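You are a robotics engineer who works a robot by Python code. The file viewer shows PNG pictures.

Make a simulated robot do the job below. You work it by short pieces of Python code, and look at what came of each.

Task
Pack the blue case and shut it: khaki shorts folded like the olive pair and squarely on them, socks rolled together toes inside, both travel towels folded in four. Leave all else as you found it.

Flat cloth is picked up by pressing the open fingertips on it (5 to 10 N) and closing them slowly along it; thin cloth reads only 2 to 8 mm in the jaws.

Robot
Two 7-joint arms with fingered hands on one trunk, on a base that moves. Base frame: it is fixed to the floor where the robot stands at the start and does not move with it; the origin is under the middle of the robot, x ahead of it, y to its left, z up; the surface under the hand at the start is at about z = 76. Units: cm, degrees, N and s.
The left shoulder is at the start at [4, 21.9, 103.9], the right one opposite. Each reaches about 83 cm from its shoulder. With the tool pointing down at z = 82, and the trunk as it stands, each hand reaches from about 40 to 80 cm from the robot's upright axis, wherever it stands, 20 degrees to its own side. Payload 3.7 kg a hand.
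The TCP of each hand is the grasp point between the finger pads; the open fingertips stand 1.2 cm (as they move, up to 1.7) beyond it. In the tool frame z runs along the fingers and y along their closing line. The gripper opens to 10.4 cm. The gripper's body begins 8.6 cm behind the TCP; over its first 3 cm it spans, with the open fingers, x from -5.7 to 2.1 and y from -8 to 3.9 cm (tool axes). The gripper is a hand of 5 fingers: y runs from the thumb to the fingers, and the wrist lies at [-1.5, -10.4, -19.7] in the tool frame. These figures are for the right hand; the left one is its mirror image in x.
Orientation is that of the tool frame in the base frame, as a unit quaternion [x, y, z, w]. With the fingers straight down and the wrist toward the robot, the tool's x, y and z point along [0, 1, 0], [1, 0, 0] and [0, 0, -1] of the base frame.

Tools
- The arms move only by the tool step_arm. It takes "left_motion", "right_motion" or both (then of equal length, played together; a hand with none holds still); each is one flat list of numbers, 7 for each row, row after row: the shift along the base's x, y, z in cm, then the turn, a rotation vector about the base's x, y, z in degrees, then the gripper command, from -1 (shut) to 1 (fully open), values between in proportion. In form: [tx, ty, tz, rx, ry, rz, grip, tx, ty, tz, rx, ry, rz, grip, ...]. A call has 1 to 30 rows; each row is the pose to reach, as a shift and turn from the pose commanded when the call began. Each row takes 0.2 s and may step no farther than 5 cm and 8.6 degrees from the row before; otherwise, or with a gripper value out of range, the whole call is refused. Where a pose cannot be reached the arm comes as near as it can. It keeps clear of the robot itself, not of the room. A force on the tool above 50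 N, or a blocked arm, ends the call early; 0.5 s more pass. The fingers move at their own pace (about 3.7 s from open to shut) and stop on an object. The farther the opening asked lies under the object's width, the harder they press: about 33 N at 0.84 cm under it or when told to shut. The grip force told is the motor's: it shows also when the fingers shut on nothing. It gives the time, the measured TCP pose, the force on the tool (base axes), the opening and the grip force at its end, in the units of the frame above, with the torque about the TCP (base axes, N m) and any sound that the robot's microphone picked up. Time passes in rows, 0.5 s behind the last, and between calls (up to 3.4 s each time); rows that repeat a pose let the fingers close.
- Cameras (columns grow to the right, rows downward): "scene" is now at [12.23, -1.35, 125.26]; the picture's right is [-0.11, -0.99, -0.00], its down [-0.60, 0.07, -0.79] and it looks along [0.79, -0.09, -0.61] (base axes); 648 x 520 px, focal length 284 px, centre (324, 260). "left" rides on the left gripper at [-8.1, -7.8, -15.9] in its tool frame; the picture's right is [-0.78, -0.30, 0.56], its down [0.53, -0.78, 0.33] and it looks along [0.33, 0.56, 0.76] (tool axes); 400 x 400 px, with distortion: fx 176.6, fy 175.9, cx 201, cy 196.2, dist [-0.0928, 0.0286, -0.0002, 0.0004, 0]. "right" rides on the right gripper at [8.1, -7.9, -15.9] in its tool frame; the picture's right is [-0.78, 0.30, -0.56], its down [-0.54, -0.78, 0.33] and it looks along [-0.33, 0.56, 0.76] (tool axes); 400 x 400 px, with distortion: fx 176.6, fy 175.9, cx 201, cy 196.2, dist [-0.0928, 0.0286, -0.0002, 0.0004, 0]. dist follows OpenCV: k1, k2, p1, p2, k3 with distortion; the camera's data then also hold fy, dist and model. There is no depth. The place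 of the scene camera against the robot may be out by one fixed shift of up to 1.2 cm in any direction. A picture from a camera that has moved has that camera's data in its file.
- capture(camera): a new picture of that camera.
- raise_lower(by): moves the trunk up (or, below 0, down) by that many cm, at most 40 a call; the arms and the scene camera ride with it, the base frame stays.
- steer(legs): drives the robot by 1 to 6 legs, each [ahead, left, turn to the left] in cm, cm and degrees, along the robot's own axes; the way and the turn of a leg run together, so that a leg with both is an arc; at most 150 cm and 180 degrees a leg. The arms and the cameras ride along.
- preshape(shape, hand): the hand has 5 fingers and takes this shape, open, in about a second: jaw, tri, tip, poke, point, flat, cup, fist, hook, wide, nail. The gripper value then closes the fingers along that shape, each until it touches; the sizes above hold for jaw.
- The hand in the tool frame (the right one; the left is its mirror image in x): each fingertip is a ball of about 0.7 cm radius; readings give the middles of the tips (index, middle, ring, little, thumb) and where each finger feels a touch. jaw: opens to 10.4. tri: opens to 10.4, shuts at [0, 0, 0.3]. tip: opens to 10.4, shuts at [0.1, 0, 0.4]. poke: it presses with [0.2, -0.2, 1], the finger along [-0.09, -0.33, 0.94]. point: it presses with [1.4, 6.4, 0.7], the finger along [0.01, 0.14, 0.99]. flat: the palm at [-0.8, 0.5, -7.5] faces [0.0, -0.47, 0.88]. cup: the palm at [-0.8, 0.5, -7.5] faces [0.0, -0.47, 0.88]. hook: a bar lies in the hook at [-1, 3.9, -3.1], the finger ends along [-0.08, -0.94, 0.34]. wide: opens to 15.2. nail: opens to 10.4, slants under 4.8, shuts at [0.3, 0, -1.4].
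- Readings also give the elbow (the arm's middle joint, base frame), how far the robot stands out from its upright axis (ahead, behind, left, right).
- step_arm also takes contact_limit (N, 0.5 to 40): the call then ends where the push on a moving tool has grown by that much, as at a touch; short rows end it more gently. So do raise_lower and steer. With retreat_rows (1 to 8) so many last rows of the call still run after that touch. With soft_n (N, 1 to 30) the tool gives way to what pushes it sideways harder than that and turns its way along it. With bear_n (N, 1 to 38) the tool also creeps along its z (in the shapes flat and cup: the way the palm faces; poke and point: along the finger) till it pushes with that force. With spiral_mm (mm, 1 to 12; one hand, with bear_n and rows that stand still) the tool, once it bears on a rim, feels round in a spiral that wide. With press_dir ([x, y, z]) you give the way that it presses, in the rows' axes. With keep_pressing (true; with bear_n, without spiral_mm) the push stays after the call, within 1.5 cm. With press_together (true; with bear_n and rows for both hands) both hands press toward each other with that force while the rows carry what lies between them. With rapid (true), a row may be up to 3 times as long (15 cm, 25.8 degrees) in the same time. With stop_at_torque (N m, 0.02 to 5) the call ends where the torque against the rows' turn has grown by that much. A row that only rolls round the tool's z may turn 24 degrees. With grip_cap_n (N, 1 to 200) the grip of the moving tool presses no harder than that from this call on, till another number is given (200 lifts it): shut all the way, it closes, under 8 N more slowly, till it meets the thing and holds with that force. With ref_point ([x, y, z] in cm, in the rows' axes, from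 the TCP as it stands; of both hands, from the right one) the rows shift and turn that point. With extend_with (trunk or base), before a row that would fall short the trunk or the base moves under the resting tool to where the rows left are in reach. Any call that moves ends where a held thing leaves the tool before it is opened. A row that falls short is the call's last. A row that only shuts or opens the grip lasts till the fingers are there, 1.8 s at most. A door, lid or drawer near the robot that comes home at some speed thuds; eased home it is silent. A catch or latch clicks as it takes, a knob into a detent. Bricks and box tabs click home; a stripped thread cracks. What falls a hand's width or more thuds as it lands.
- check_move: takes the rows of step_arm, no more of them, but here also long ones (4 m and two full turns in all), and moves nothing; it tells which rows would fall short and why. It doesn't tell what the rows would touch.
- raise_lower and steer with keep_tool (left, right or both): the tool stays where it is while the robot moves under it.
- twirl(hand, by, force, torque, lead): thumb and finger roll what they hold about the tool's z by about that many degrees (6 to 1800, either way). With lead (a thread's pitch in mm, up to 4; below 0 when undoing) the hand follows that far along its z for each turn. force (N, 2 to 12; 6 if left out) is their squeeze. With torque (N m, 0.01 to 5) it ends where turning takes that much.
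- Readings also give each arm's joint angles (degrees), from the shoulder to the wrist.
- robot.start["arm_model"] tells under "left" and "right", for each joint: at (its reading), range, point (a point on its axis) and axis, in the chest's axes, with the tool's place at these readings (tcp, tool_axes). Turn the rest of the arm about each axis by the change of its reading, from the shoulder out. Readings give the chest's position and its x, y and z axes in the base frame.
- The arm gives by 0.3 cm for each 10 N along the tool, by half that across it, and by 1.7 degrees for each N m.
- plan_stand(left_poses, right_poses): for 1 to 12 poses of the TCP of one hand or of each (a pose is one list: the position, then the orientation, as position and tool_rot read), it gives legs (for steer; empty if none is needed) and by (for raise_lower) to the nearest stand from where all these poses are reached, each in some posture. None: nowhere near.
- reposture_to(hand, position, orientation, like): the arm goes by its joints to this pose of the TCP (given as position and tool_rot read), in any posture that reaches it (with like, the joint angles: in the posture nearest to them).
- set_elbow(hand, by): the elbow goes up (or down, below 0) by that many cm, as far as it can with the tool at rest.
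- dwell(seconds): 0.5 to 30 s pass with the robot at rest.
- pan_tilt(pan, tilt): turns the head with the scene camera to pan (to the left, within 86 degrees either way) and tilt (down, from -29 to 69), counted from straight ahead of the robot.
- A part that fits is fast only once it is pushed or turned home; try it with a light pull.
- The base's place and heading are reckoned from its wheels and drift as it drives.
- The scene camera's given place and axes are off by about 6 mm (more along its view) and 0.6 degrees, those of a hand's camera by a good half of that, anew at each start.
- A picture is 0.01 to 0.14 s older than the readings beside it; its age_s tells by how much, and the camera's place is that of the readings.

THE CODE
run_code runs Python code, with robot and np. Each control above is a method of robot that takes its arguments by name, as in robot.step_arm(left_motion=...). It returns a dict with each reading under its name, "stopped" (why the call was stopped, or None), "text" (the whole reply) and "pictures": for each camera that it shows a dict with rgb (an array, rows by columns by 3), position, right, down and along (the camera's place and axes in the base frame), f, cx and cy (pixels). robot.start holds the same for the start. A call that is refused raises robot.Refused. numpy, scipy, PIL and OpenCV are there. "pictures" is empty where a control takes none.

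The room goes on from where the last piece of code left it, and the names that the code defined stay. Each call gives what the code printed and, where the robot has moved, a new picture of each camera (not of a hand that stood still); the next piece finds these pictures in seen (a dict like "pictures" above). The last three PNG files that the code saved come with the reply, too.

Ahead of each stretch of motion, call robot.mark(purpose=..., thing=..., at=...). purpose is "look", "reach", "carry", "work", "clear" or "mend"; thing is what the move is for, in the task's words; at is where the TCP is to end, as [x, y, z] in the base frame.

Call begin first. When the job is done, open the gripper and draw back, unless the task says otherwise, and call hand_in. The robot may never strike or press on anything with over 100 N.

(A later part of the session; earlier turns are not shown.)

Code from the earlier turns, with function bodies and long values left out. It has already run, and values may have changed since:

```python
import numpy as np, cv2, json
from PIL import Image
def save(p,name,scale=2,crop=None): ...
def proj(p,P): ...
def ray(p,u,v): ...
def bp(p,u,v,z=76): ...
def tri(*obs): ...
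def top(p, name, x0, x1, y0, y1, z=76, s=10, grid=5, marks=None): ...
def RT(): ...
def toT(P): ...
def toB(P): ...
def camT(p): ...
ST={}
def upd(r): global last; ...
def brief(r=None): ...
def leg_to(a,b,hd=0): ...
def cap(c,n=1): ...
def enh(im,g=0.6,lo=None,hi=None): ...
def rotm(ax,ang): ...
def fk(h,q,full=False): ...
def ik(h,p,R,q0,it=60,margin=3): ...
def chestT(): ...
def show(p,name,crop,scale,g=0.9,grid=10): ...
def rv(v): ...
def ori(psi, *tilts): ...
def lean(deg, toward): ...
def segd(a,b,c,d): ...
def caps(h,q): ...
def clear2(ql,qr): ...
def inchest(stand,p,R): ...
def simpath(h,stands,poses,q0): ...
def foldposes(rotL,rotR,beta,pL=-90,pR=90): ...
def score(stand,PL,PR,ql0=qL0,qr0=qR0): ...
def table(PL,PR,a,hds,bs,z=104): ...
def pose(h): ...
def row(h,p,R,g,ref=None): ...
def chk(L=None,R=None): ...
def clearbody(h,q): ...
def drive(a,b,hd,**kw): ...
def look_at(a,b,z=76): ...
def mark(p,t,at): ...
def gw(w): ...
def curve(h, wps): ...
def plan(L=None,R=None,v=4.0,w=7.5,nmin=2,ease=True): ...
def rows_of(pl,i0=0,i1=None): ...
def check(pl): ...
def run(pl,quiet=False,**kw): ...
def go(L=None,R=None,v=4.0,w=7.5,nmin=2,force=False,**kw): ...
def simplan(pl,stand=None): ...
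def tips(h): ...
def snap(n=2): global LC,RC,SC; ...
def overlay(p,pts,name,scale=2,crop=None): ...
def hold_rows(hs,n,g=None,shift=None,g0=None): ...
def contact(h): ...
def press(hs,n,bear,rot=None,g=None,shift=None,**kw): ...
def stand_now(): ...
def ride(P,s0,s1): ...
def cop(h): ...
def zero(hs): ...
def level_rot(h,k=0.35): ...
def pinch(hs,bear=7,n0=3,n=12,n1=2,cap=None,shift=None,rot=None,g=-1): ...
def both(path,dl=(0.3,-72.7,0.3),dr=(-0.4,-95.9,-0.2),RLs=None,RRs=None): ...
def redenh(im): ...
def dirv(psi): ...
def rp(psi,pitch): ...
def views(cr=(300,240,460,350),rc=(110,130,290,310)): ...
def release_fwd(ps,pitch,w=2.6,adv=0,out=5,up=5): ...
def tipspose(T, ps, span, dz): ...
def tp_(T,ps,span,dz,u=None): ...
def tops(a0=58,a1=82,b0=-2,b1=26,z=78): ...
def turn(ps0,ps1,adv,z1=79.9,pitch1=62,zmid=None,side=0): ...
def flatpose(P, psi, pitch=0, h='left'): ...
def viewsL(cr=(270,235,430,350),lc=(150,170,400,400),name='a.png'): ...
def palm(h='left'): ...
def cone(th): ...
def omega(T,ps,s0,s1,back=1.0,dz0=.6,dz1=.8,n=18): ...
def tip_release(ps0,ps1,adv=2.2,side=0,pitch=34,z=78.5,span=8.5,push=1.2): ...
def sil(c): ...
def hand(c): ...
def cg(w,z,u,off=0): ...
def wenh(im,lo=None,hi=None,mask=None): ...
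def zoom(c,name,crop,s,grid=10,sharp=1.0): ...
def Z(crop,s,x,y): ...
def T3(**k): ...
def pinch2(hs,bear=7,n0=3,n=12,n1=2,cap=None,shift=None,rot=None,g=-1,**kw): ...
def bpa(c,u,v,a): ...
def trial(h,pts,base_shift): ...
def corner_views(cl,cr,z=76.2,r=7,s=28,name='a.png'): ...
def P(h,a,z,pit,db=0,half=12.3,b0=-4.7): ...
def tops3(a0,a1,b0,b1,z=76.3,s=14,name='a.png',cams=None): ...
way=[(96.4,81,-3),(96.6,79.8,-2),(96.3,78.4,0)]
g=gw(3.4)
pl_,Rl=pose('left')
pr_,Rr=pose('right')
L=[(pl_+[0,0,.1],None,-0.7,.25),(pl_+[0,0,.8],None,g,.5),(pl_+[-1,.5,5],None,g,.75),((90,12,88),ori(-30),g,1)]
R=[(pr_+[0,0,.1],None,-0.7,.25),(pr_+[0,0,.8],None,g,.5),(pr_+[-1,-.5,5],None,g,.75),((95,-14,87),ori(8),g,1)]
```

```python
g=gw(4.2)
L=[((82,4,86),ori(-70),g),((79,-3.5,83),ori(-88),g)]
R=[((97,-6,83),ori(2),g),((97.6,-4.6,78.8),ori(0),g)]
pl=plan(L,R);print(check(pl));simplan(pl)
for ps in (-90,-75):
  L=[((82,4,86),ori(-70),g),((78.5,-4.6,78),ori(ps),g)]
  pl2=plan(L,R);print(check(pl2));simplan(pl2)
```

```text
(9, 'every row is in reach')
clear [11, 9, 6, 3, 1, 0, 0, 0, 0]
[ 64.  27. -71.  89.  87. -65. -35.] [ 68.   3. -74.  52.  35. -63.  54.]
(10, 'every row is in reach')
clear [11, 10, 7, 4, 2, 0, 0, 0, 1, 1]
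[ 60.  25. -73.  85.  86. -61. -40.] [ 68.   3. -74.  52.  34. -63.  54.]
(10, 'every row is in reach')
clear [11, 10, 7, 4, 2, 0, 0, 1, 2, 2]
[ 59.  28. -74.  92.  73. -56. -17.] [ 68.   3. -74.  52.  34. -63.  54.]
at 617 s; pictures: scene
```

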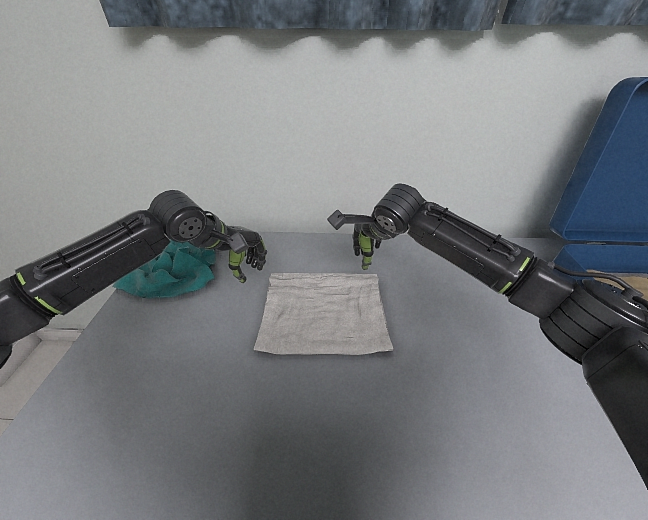

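```python
def pairclear(PL,RL,PR,RR,shift=(0,0,0),verbose=True):
    c,Rc=chestT();c=c+np.array(shift)
    ql=np.array(ST['left_joint angles'],float);qr=np.array(ST['right_joint angles'],float)
    for _ in range(2):
        ql,e1,r1=ik('left',Rc.T@(np.array(PL,float)-c),Rc.T@RL,ql);qr,e2,r2=ik('right',Rc.T@(np.array(PR,float)-c),Rc.T@RR,qr)
    A=caps('left',ql);B=caps('right',qr)
    d=sorted((round(segd(a[0],a[1],b[0],b[1])-a[2]-b[2],1),i,j) for i,a in enumerate(A) for j,b in enumerate(B))
    return [(float(x),i,j) for x,i,j in d[:3]],round(e1+r1,1),round(e2+r2,1),ql.round(),qr.round()
for pl_ in (-90,-75,-60):
  for pr_ in (-15,0,20,40):
    print(pl_,pr_,*pairclear((77.5,-4.6,78),ori(pl_),(97.6,-4.6,77.3),ori(pr_)))
```

```text
-90 -15 [(-0.2, 2, 1), (0.5, 2, 2), (1.3, 1, 1)] 0.0 0.0 [ 61.  26. -75.  88.  85. -60. -38.] [ 67.  -3. -74.  44.  28. -68.  68.]
-90 0 [(1.5, 2, 1), (2.0, 2, 2), (2.0, 2, 4)] 0.0 0.0 [ 61.  26. -75.  88.  85. -60. -38.] [ 67.   2. -74.  50.  33. -61.  54.]
-90 20 [(0.5, 2, 4), (2.5, 1, 4), (4.3, 2, 1)] 0.0 0.0 [ 61.  26. -75.  88.  85. -60. -38.] [ 67.   6. -73.  50.  47. -51.  28.]
-90 40 [(0.5, 2, 4), (4.1, 3, 4), (4.2, 1, 4)] 0.0 0.0 [ 61.  26. -75.  88.  85. -60. -38.] [ 68.   6. -71.  43.  68. -47.  -7.]
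-75 -15 [(0.8, 2, 1), (1.8, 2, 2), (3.2, 1, 1)] 0.0 0.0 [ 60.  29. -76.  95.  73. -55. -15.] [ 67.  -3. -74.  44.  28. -68.  68.]
-75 0 [(2.5, 2, 1), (3.0, 2, 2), (3.6, 2, 4)] 0.0 0.0 [ 60.  29. -76.  95.  73. -55. -15.] [ 67.   2. -74.  50.  33. -61.  54.]
-75 20 [(1.9, 2, 4), (4.8, 1, 4), (5.0, 2, 1)] 0.0 0.0 [ 60.  29. -76.  95.  73. -55. -15.] [ 67.   6. -73.  50.  47. -51.  28.]
-75 40 [(1.5, 2, 4), (4.4, 3, 4), (6.0, 1, 4)] 0.0 0.0 [ 60.  29. -76.  95.  73. -55. -15.] [ 68.   6. -71.  43.  68. -47.  -7.]
-60 -15 [(1.5, 2, 1), (2.9, 2, 2), (4.4, 1, 1)] 0.0 0.0 [ 58.  30. -76. 101.  57. -55.   9.] [ 67.  -3. -74.  44.  28. -68.  68.]
-60 0 [(3.0, 2, 1), (3.8, 2, 2), (4.8, 2, 4)] 0.0 0.0 [ 58.  30. -76. 101.  57. -55.   9.] [ 67.   2. -74.  50.  33. -61.  54.]
-60 20 [(3.1, 2, 4), (5.5, 2, 1), (5.7, 2, 2)] 0.0 0.0 [ 58.  30. -76. 101.  57. -55.   9.] [ 67.   6. -73.  50.  47. -51.  28.]
-60 40 [(2.4, 2, 4), (4.7, 3, 4), (7.6, 1, 4)] 0.0 0.0 [ 58.  30. -76. 101.  57. -55.   9.] [ 68.   6. -71.  43.  68. -47.  -7.]
at 617 s; pictures: none, as the robot has not moved
```

```python
RL2=ori(-80,lean(12,190))
print(*pairclear((77.5,-4.6,78),RL2,(97.6,-4.6,77.3),ori(5)))
g=gw(4.2)
L=[((81,5,85),ori(-60,lean(8,190)),g),((77.7,-4.5,81),RL2,g)]
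R=[((97,-6,83),ori(5),g),((97.6,-4.6,78.8),ori(4),g)]
pl=plan(L,R);print(check(pl));simplan(pl)
mark('reach','white travel towel, middle of both edges',(97.6,-4.6,77.3))
run(pl)
snap(3)
corner_views((78,-4.6),(98,-4.6),z=76.5,s=34)
```

```text
[(3.8, 2, 1), (4.7, 2, 2), (5.3, 2, 4)] 0.0 0.0 [ 60.  30. -79. 102.  60. -52. -14.] [ 66.   3. -74.  51.  36. -58.  48.]
(9, 'every row is in reach')
clear [11, 9, 6, 4, 3, 3, 3, 3, 2]
[ 62.  31. -77. 104.  63. -55. -13.] [ 68.   4. -74.  52.  36. -61.  50.]
t=619.7 stop=None base(T)=[31.9 -4.3] hd=0.0 chest z=112.5
 left T=[77.74 -4.57 81.01] w=4.1 gf=0.0 F=[-0.5  0.5  0.2] q=[61.8, 30.9, -76.6, 103.9, 62.4, -55.1, -13.2]
 right T=[97.63 -4.68 78.84] w=4.07 gf=0.0 F=[-0.2  0.4 -0.1] q=[67.1, 3.6, -72.4, 52.2, 35.4, -61.4, 48.7]
at 620 s; pictures: scene, right, left, a.png
```

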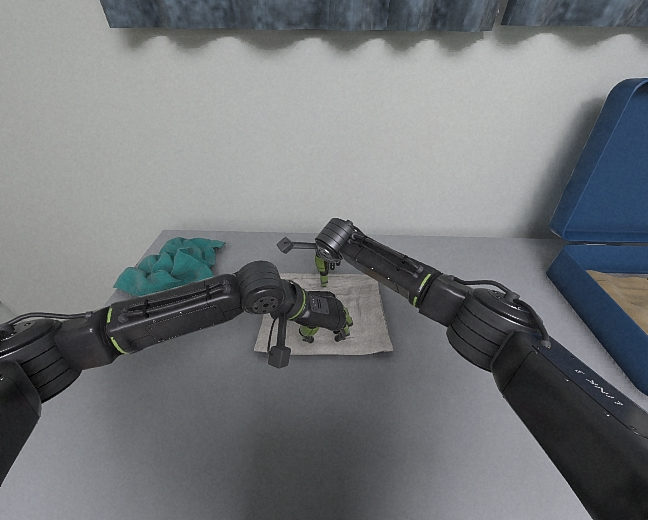

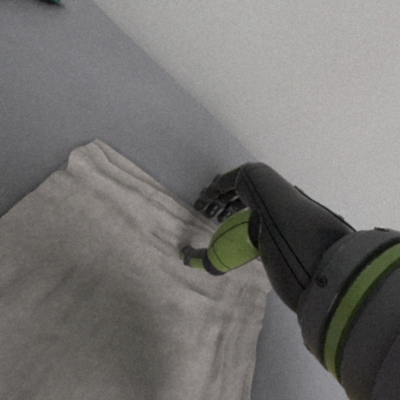

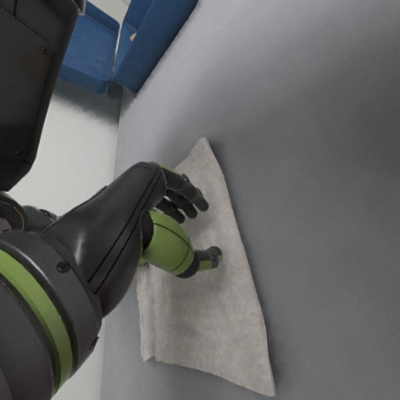

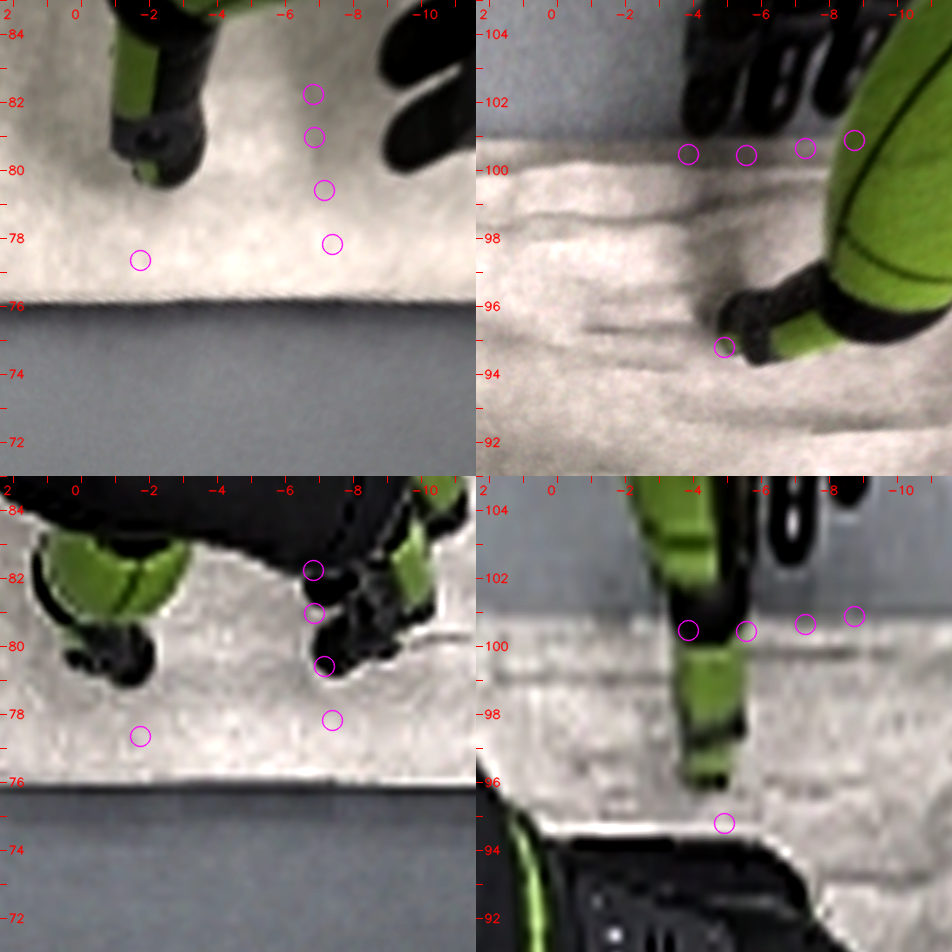

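```python
go(None,[((97.75,-4.6,77.7),None,None)],v=1.5)
zero(['right'])
press(['right'],5,7)
print(cop('right'))
snap(2);A=zoom(RC,None,(150,170,250,280),6,grid=0)
pinch2(['right'],bear=8,n0=3,n=11,n1=2,cap=22,rot={'right':level_rot('right')})
snap(2);B=zoom(RC,None,(150,170,250,280),6,grid=0)
Image.fromarray(np.hstack([A,B])).save('a.png')
```

```text
t=620.5 stop=None base(T)=[31.9 -4.3] hd=0.0 chest z=112.5
 left T=[77.74 -4.58 81.03] w=4.1 gf=0.1 F=[-0.1  0.6  0.2] q=[61.8, 30.9, -76.6, 103.9, 62.4, -55.2, -13.2]
 right T=[97.78 -4.56 77.64] w=4.07 gf=0.1 F=[-0.4  0.5  0. ] q=[66.4, 2.5, -72.5, 49.7, 34.9, -59.6, 48.2]
t=621.9 stop=None base(T)=[31.9 -4.3] hd=0.0 chest z=112.5
 left T=[77.69 -4.56 81.04] w=4.1 gf=0.1 F=[-0.4  0.5  0.1] q=[61.8, 30.8, -76.6, 103.7, 62.5, -55.1, -13.4]
 right T=[97.82 -4.54 77.22] w=4.18 gf=0.0 F=[-1.   0.2  7.4] q=[66.0, 1.9, -72.4, 48.3, 34.9, -58.7, 47.7]
right F=[-1.   0.2  7.4] centre(a,b)=(-2.4,-1.0) []
(np.float64(-2.7445639746258994), np.float64(7.396772746930504))
t=626.7 stop=None base(T)=[31.9 -4.3] hd=0.0 chest z=112.5
 left T=[77.7  -4.58 81.05] w=4.1 gf=0.0 F=[-0.5  0.5  0.2] q=[61.8, 30.8, -76.6, 103.7, 62.5, -55.1, -13.4]
 right T=[97.91 -4.54 77.06] w=0.99 gf=22.2 F=[-0.2 -0.3  9.3] q=[66.0, 1.4, -72.1, 47.1, 35.2, -58.5, 47.2]
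right [[0.59, 1.37, 0.4], [-1.13, 1.27, 0.26], [-2.78, 0.95, -0.07], [-4.3, 1.02, -1.18], [0.24, -0.5, 0.11]] [0.3 9.3]
at 627 s; pictures: scene, right, a.png
```

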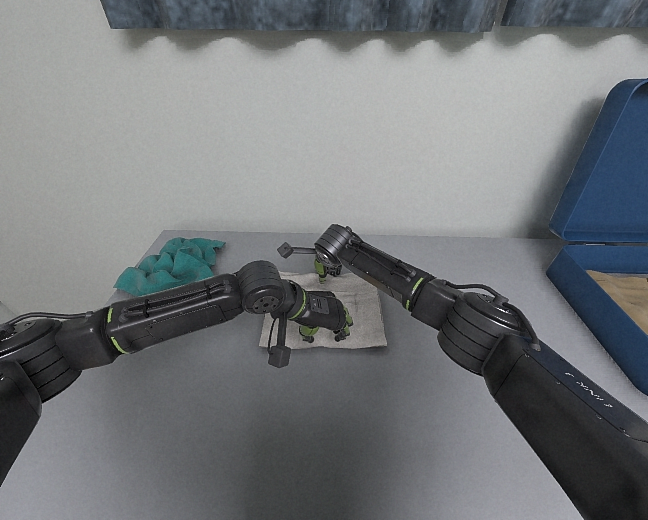

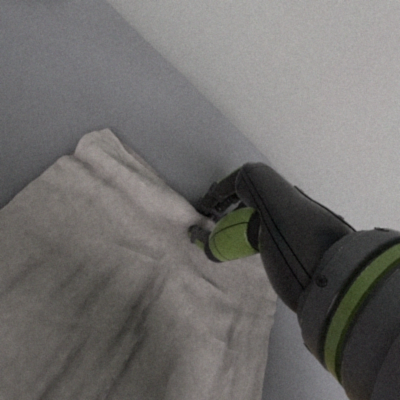

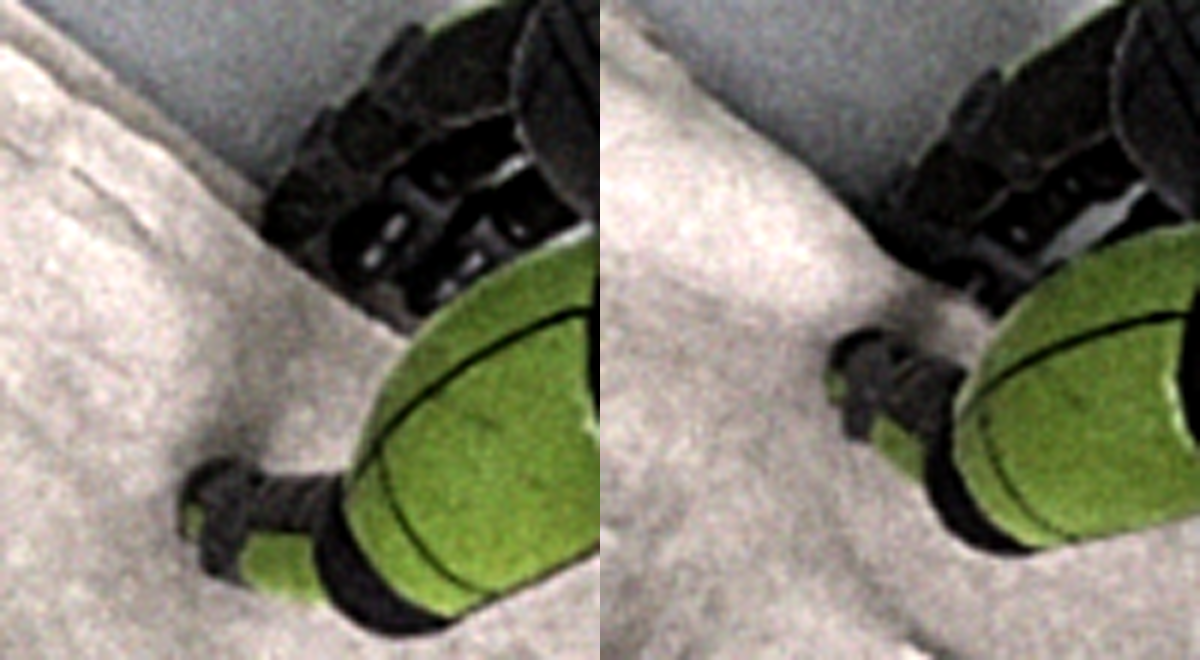

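```python
snap(3)
corner_views((80,-4.6),None,z=76.8,s=34,name='a.png')
top(SC,'b.png',65,110,-28,18,z=76.4,s=18)
top(LC,'c.png',70,105,-25,15,z=76.8,s=18)
```

```text
at 627 s; pictures: a.png, b.png, c.png
```

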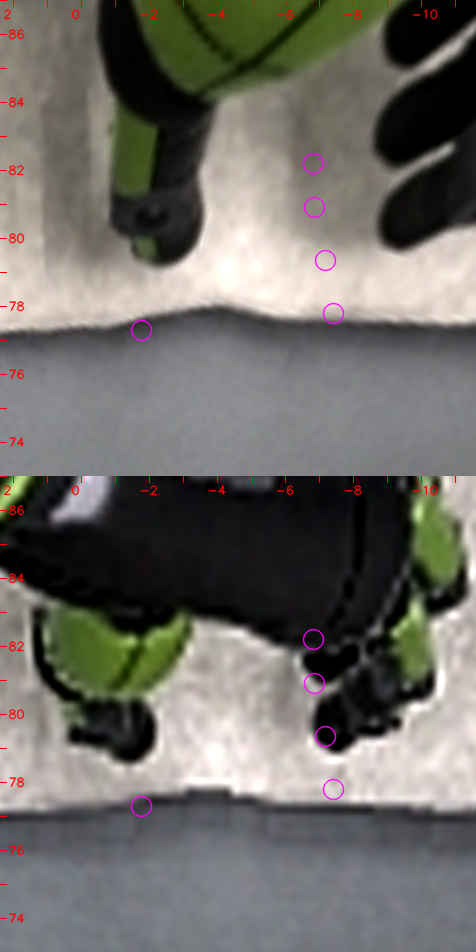

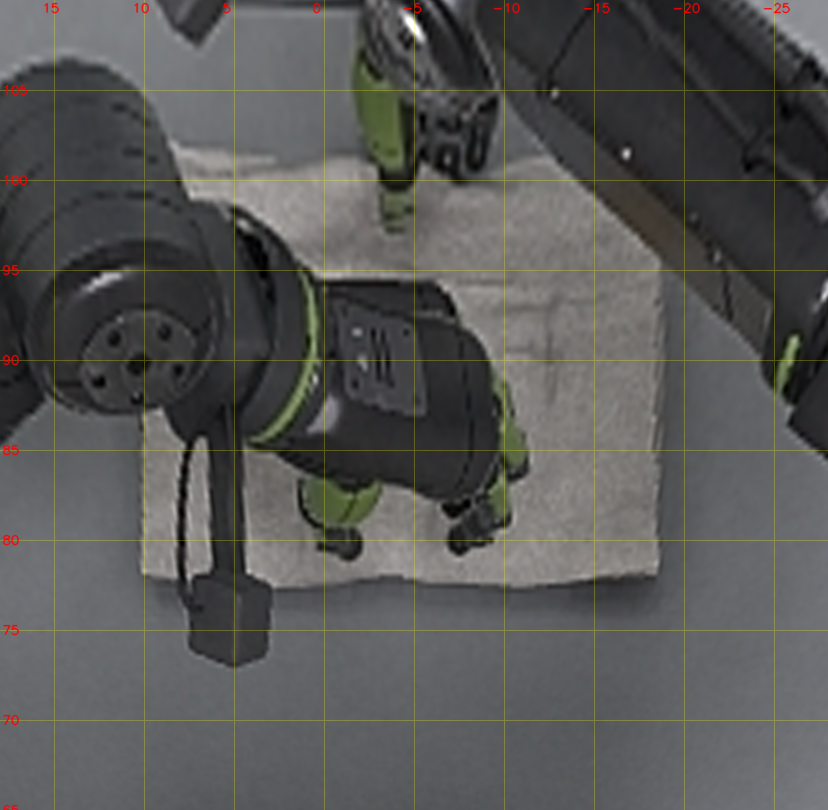

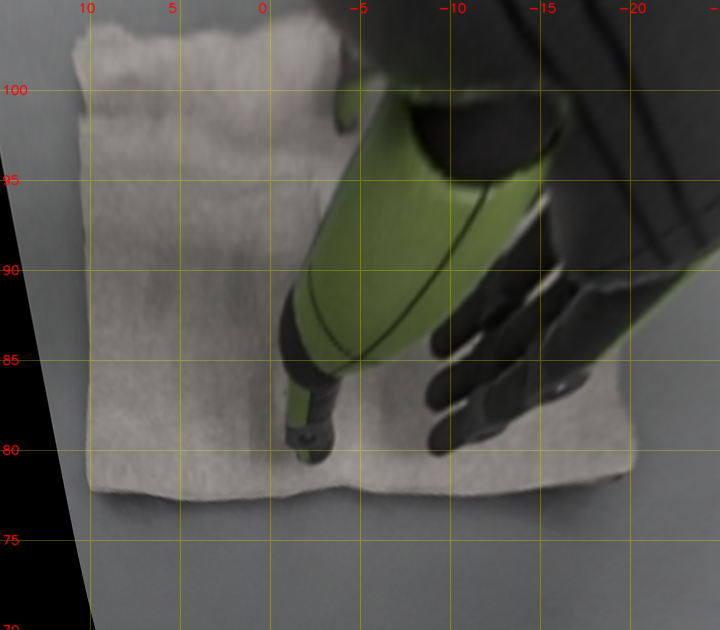

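```python
mark('reach','white travel towel, middle of the folded edge',(79.2,-4.3,78))
go([((79.2,-4.3,78.5),None,None)],None,v=1.5)
zero(['left'])
press(['left'],5,7)
print(cop('left'))
pinch2(['left'],bear=8,n0=3,n=11,n1=2,cap=22,rot={'left':level_rot('left')})
snap(2);B=zoom(LC,'a.png',(130,130,290,330),5,grid=0)
```

```text
t=627.6 stop=None base(T)=[31.9 -4.3] hd=0.0 chest z=112.5
 left T=[79.18 -4.25 78.48] w=4.1 gf=0.0 F=[-0.2  0.4  0.3] q=[60.0, 29.8, -77.3, 98.4, 63.2, -51.9, -17.9]
 right T=[97.89 -4.48 77.08] w=0.76 gf=21.8 F=[-0.4  0.3  9.3] q=[66.1, 1.3, -72.0, 47.0, 35.2, -58.4, 47.1]
t=629.1 stop=None base(T)=[31.9 -4.3] hd=0.0 chest z=112.5
 left T=[79.28 -4.38 78.06] w=4.18 gf=0.0 F=[-1.8  0.6  5.9] q=[59.5, 29.7, -77.4, 97.6, 63.2, -51.0, -18.6]
 right T=[97.88 -4.49 77.08] w=0.76 gf=21.8 F=[0.5 0.8 8.9] q=[66.1, 1.3, -72.0, 46.7, 35.3, -58.3, 47.0]
left F=[-1.8  0.6  5.9] centre(a,b)=(0.6,-2.6) []
(np.float64(1.8821181856191491), np.float64(5.789277607811115))
t=634.1 stop=None base(T)=[31.9 -4.3] hd=0.0 chest z=112.5
 left T=[79.37 -4.51 77.96] w=1.1 gf=21.6 F=[-0.7 -1.7  7.9] q=[59.0, 29.9, -77.1, 97.4, 63.7, -49.8, -19.5]
 right T=[97.87 -4.49 77.08] w=0.8 gf=21.9 F=[0.7 1.  8.6] q=[66.1, 1.2, -72.0, 46.8, 35.2, -58.3, 47.0]
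left [[-0.44, 1.27, 0.3], [1.17, 1.37, 0.43], [2.83, 0.9, -0.05], [4.27, 1.02, -1.19], [0.07, -0.52, -0.01]] [1.5 7.6]
at 634 s; pictures: scene, left, a.png
```

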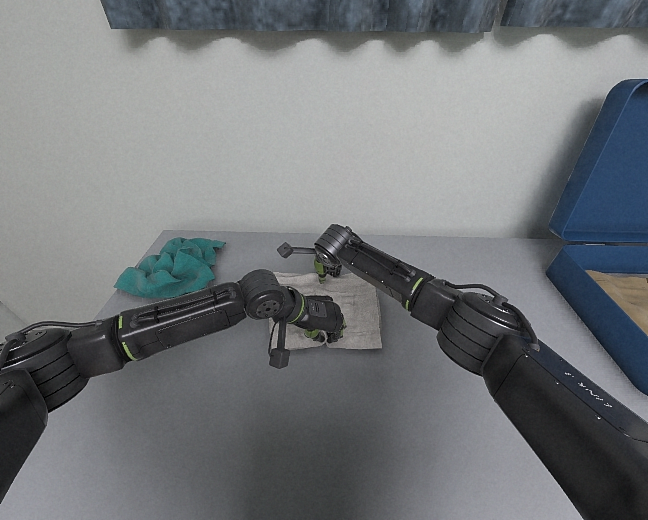

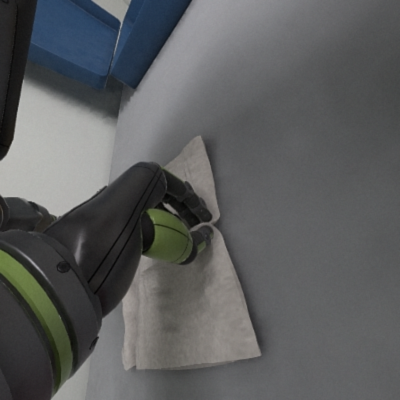

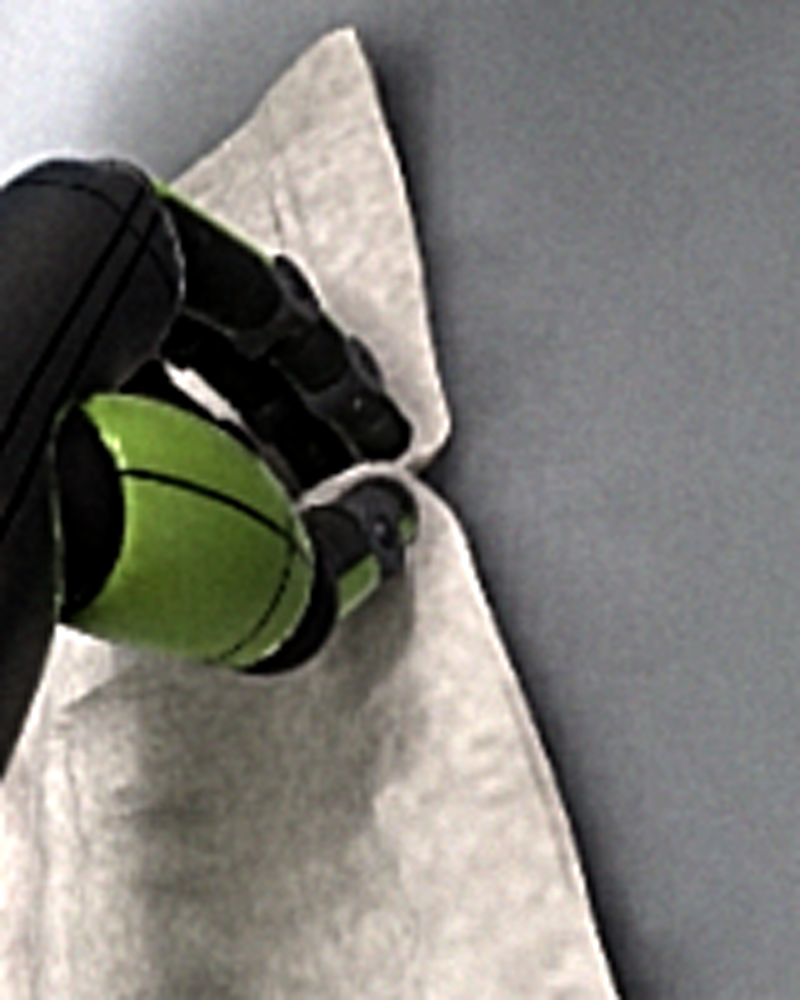

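```python
pl_,Rl=pose('left');pr_,Rr=pose('right')
mark('work','white travel towel: second fold',pr_+[-2,0,23])
L=[(pl_+[-.2,0,6],None,None),(pl_+[-2.2,0,23],None,None)];R=[(pr_+[0,0,6],None,None),(pr_+[-2,0,23],None,None)]
pl=plan(L,R,v=3);print(check(pl));simplan(pl)
go(L,R,v=3)
snap(2)
zoom(SC,'a.png',(230,170,430,350),5,grid=20)
```

```text
(9, 'every row is in reach')
clear [2, 2, 2, 2, 2, 2, 2, 2, 2]
[ 82.  30. -65. 107.  82. -73.  -8.] [ 85.   6. -64.  63.  46. -85.  45.]
t=636.4 stop=None base(T)=[31.9 -4.3] hd=0.0 chest z=112.4
 left T=[ 77.27  -4.29 100.49] w=1.06 gf=22.1 F=[-0.3  0.5 -0.4] q=[81.7, 30.1, -65.1, 108.1, 81.7, -73.0, -7.9]
 right T=[95.77 -4.53 99.52] w=0.76 gf=21.2 F=[-0.3  0.2 -0.6] q=[83.9, 5.9, -63.1, 64.2, 45.6, -85.5, 45.5]
  ! left off by 0.5 cm 0.6 deg
  ! right off by 0.6 cm 0.5 deg
at 639 s; pictures: scene, right, left, a.png
```

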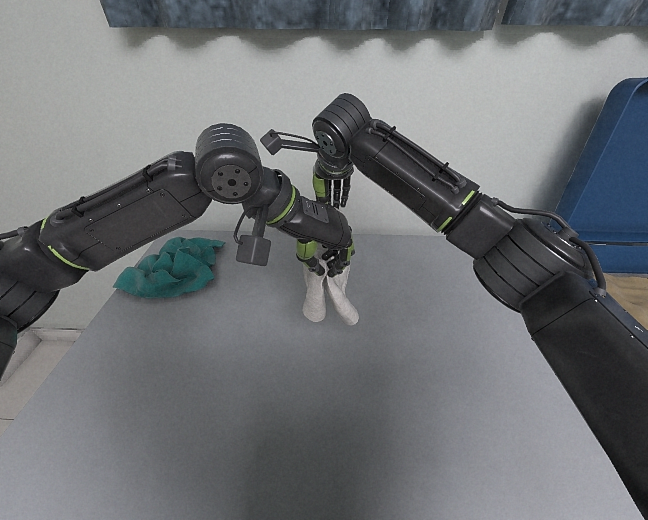

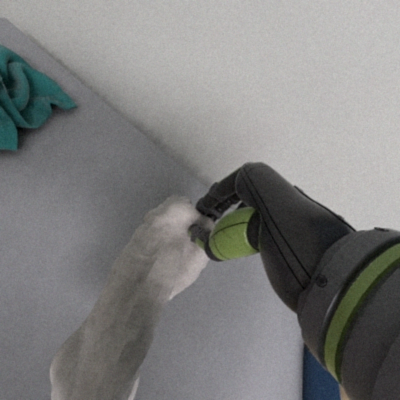

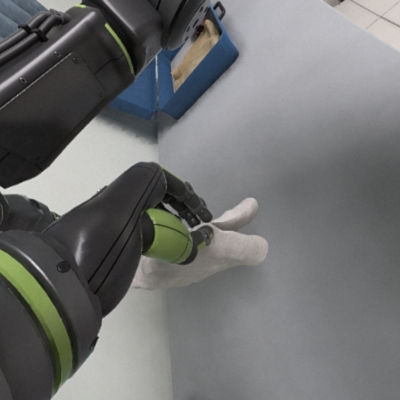

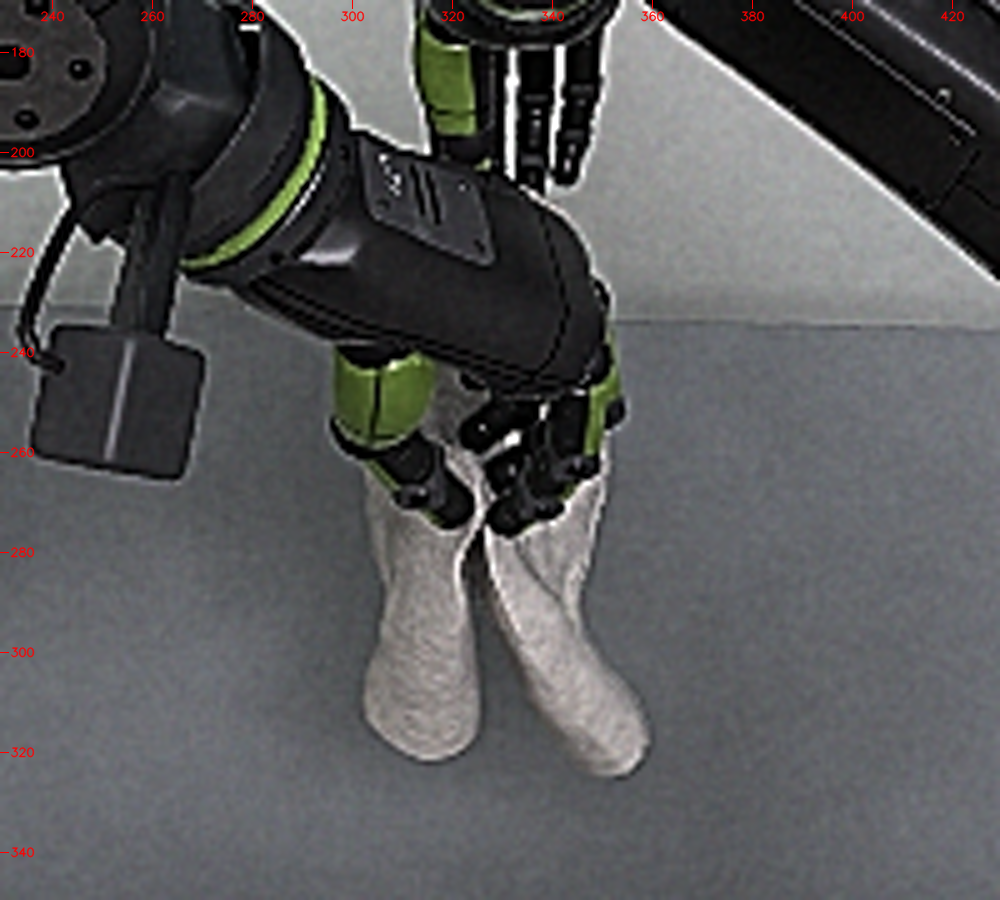

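```python
mark('carry','white travel towel',(93,-90,104))
upd(robot.raise_lower(by=6));brief()
drive(30.5,-82,0)
look_at(85,-92)
snap(3)
top(SC,'a.png',60,112,-128,-58,z=82.5,s=14)
```

```text
t=640.5 stop=None base(T)=[31.9 -4.3] hd=0.0 chest z=118.4
 left T=[ 77.24  -4.24 106.39] w=1.06 gf=21.5 F=[-0.5  0.7 -0.3] q=[81.9, 30.4, -65.5, 108.3, 81.8, -72.8, -7.8]
 right T=[ 95.8   -4.61 105.45] w=0.76 gf=21.8 F=[-0.2  0.3 -0.4] q=[84.2, 6.3, -63.9, 64.5, 46.3, -85.3, 46.0]
t=645.5 stop=None base(T)=[ 30.4 -82.1] hd=0.1 chest z=118.4
 left T=[ 75.98 -81.71 106.47] w=1.06 gf=22.2 F=[-0.3  0.3  0. ] q=[82.0, 30.4, -65.4, 108.3, 81.9, -72.8, -7.8]
 right T=[ 94.52 -82.   105.53] w=0.72 gf=21.8 F=[-0.4  0.2 -0.7] q=[84.3, 6.1, -63.9, 64.2, 46.3, -85.3, 45.9]
at 648 s; pictures: scene, right, left, a.png
```

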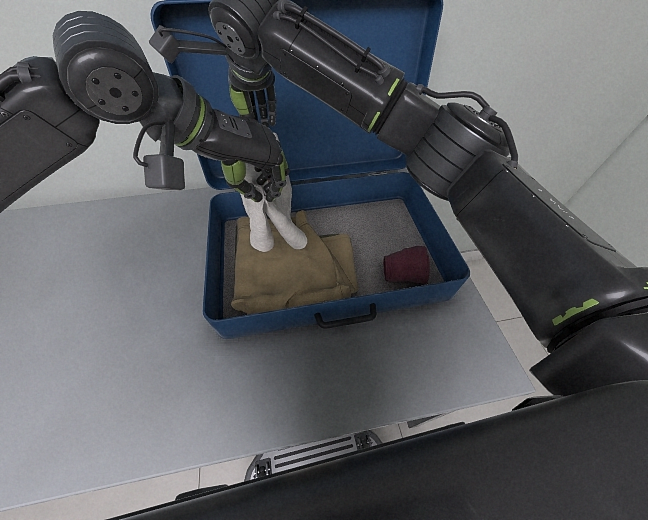

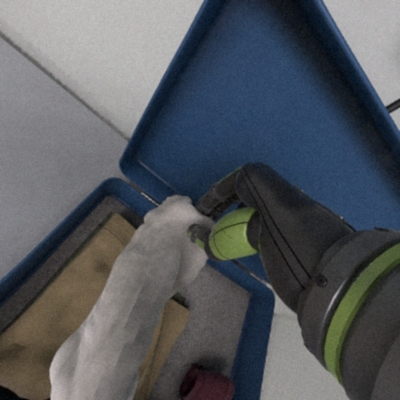

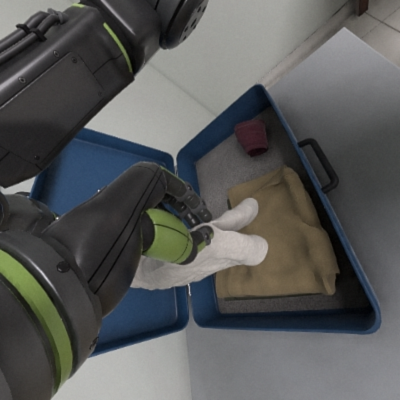

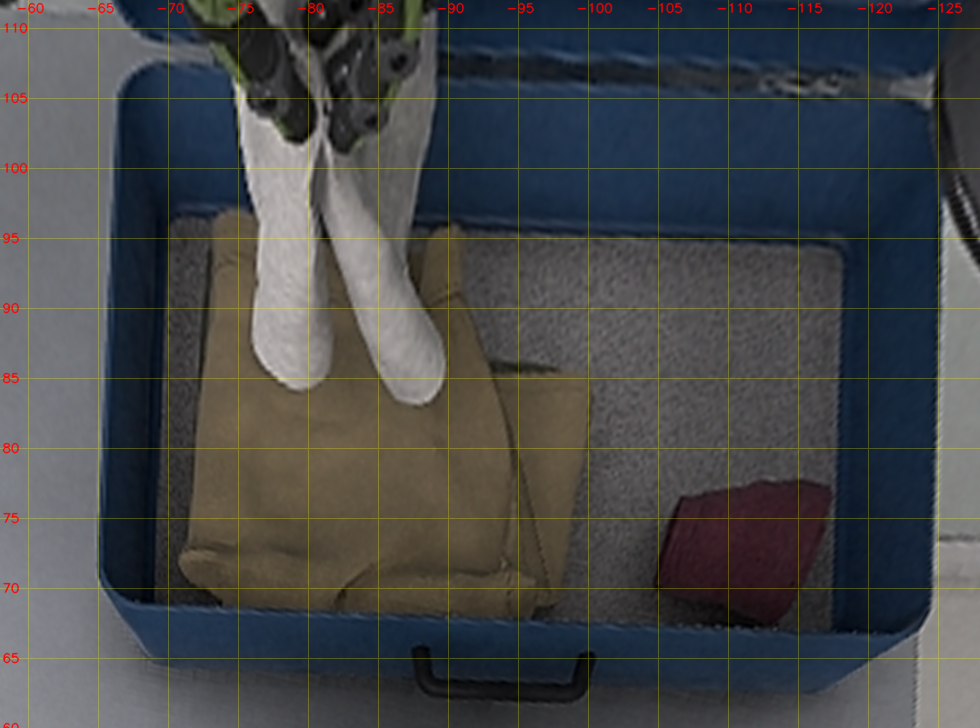

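```python
ims=[top(c,None,62,110,-126,-60,z=84.5,s=10) for c in (SC,LC)]
Image.fromarray(np.hstack(ims)).save('a.png')
ims=[wenh(top(c,None,64,106,-105,-63,z=z,s=11).astype(np.float32)) for z in (80,82) for c in (SC,LC,RC)]
Image.fromarray(np.vstack([np.hstack(ims[:3]),np.hstack(ims[3:])])).save('b.png')
zoom(LC,'c.png',(120,160,290,320),5)
```

```text
at 648 s; pictures: a.png, b.png, c.png
```

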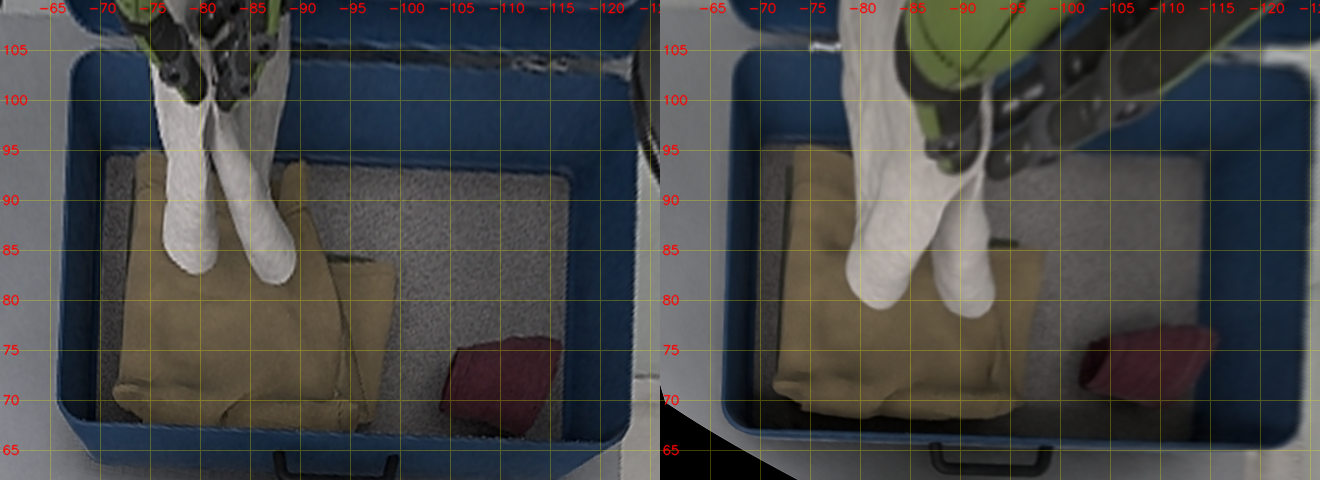

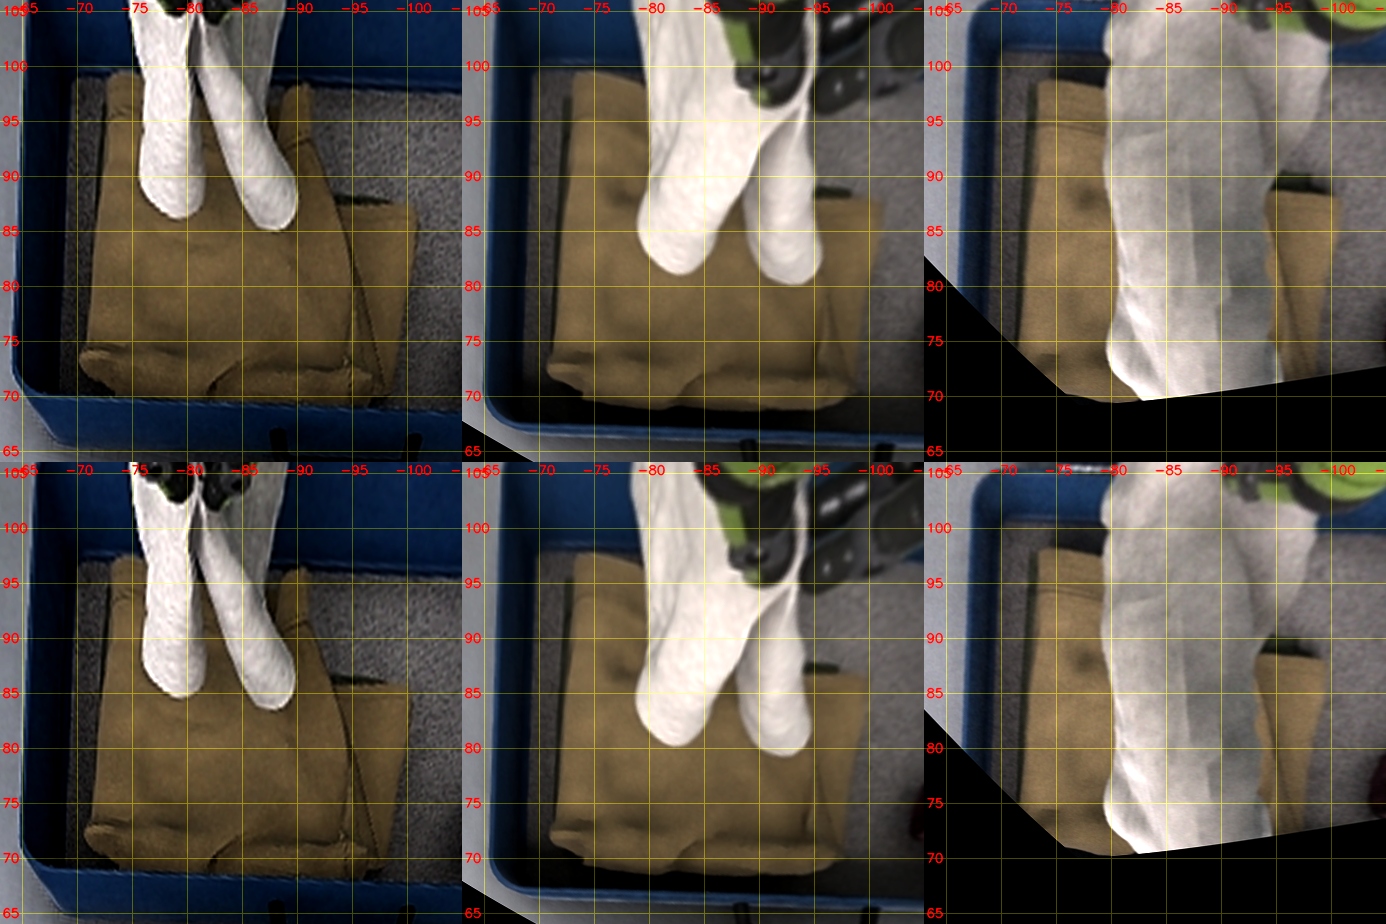

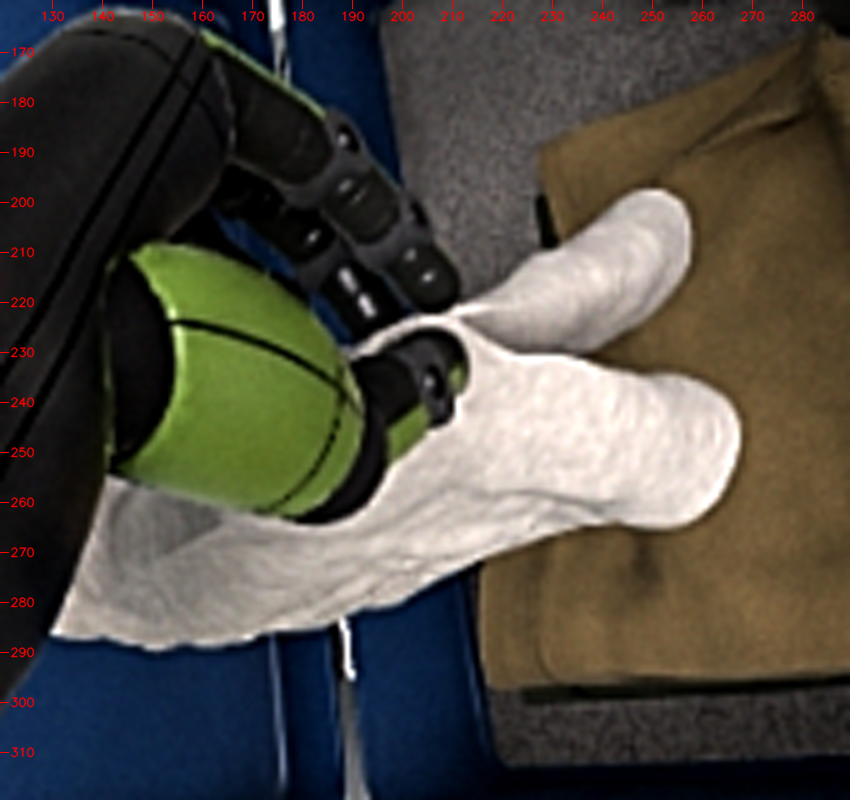

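```python
print(tri((SC,262,251),(LC,268,247)),tri((SC,302,249),(LC,257,208)))
pl_,Rl=pose('left');pr_,Rr=pose('right')
def PP(b,z,le,aR=95.0):
    return ((aR-18.6,b+.3,z+.8),rv(lean(le,90))@Rl,None),((aR,b-.2,z),rv(lean(le*.25,90))@Rr,None)
way=[(-91,102,0),(-94.5,98.5,0),(-93.5,96.6,3),(-90,95.3,7),(-85.5,93,14),(-79.5,88.5,24),(-75,85,32)]
L=[PP(*w)[0] for w in way];R=[PP(*w)[1] for w in way]
pl=plan(L,R,v=2.6);print(check(pl));simplan(pl)
```

```text
(array([ 74.70091989, -79.78088511,  94.66512363]), [[-0.2, 0.3], [-0.4, -0.3]]) (array([ 75.76812811, -87.32372496,  91.58506826]), [[-0.4, 0.7], [-0.8, -0.3]])
(17, 'every row is in reach')
clear [2, 2, 2, 2, 2, 2, 2, 3, 3, 3, 4, 4, 4, 5, 5, 5, 5]
[ 37.  48. -58.  98. 117. -34. -74.] [ 70. -14. -75.  33.  32. -64.  48.]
at 648 s; pictures: scene
```

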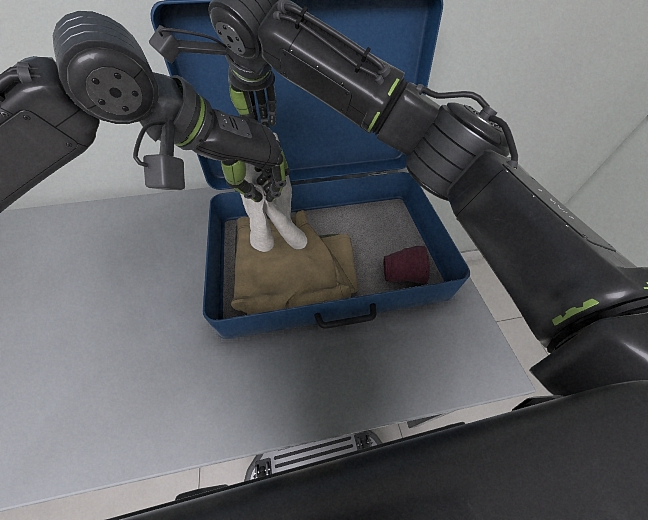

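```python
way=[(-91,102,0),(-95,98,0),(-94.5,96,3),(-90.5,94.4,7),(-86,92.3,14),(-80,88.2,24),(-75.5,85,30)]
L=[PP(*w)[0] for w in way];R=[PP(*w)[1] for w in way]
mark('carry','white travel towel',(95,-75.5,85))
go(L,R,v=2.6)
snap(3)
top(SC,'a.png',62,108,-105,-60,z=83,s=18)
```

```text
t=652.3 stop=None base(T)=[ 30.4 -82.1] hd=0.1 chest z=118.4
 left T=[ 76.43 -75.16  85.82] w=1.03 gf=22.2 F=[0.1 0.  0.3] q=[38.3, 47.5, -58.6, 99.2, 112.2, -33.3, -68.6]
 right T=[ 95.04 -75.68  84.97] w=0.72 gf=21.6 F=[-0.3 -0.1 -0.4] q=[72.5, -11.6, -81.9, 36.2, 38.5, -63.3, 50.6]
at 652 s; pictures: scene, right, left, a.png
```

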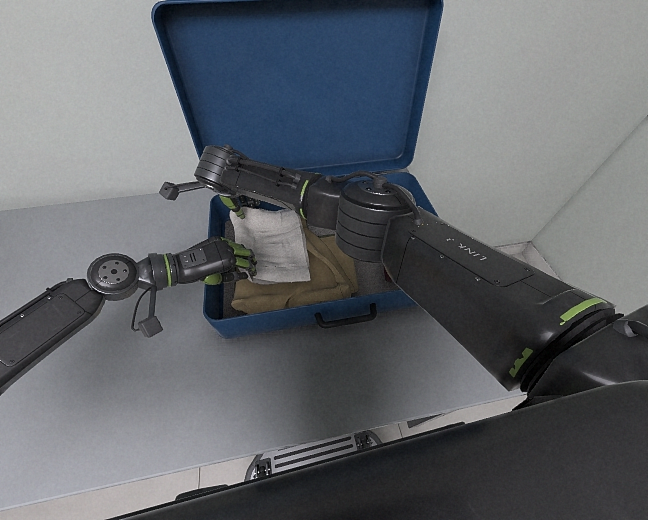

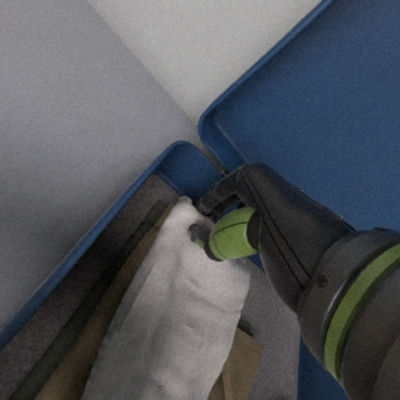

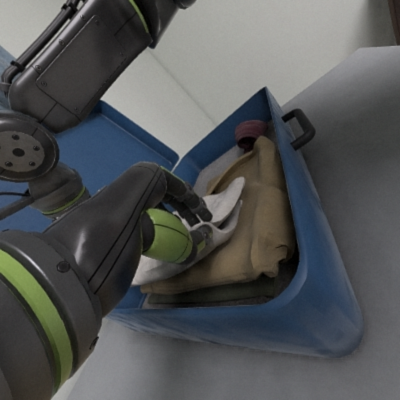

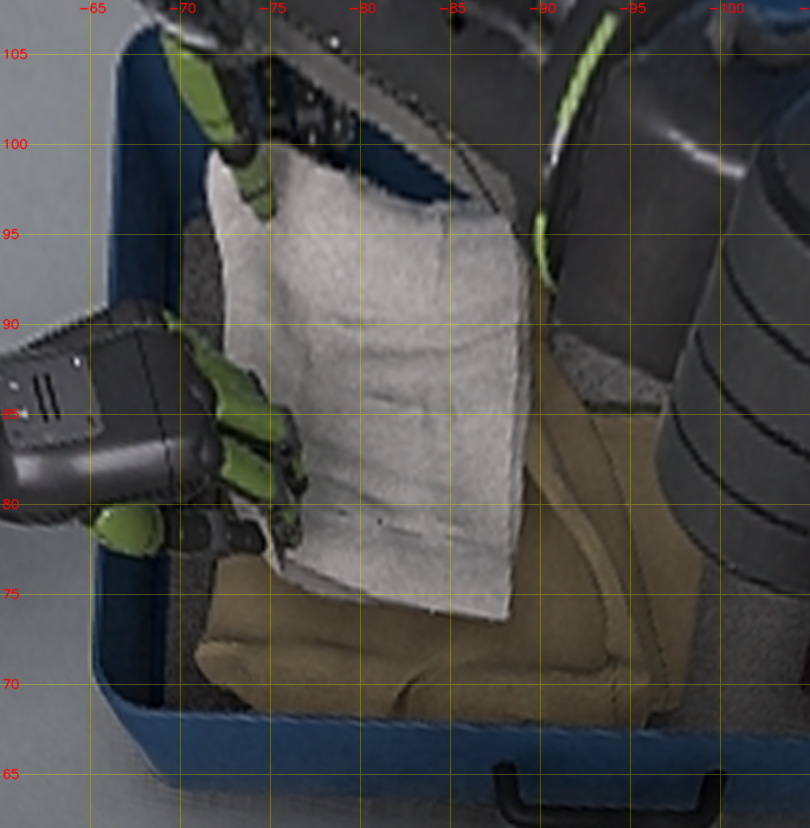

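```python
snap(4)
zoom(SC,'a.png',(225,195,375,325),7)
zoom(LC,'b.png',(170,120,310,300),6)
zoom(RC,'c.png',(130,230,300,400),5)
```

```text
at 652 s; pictures: a.png, b.png, c.png
```

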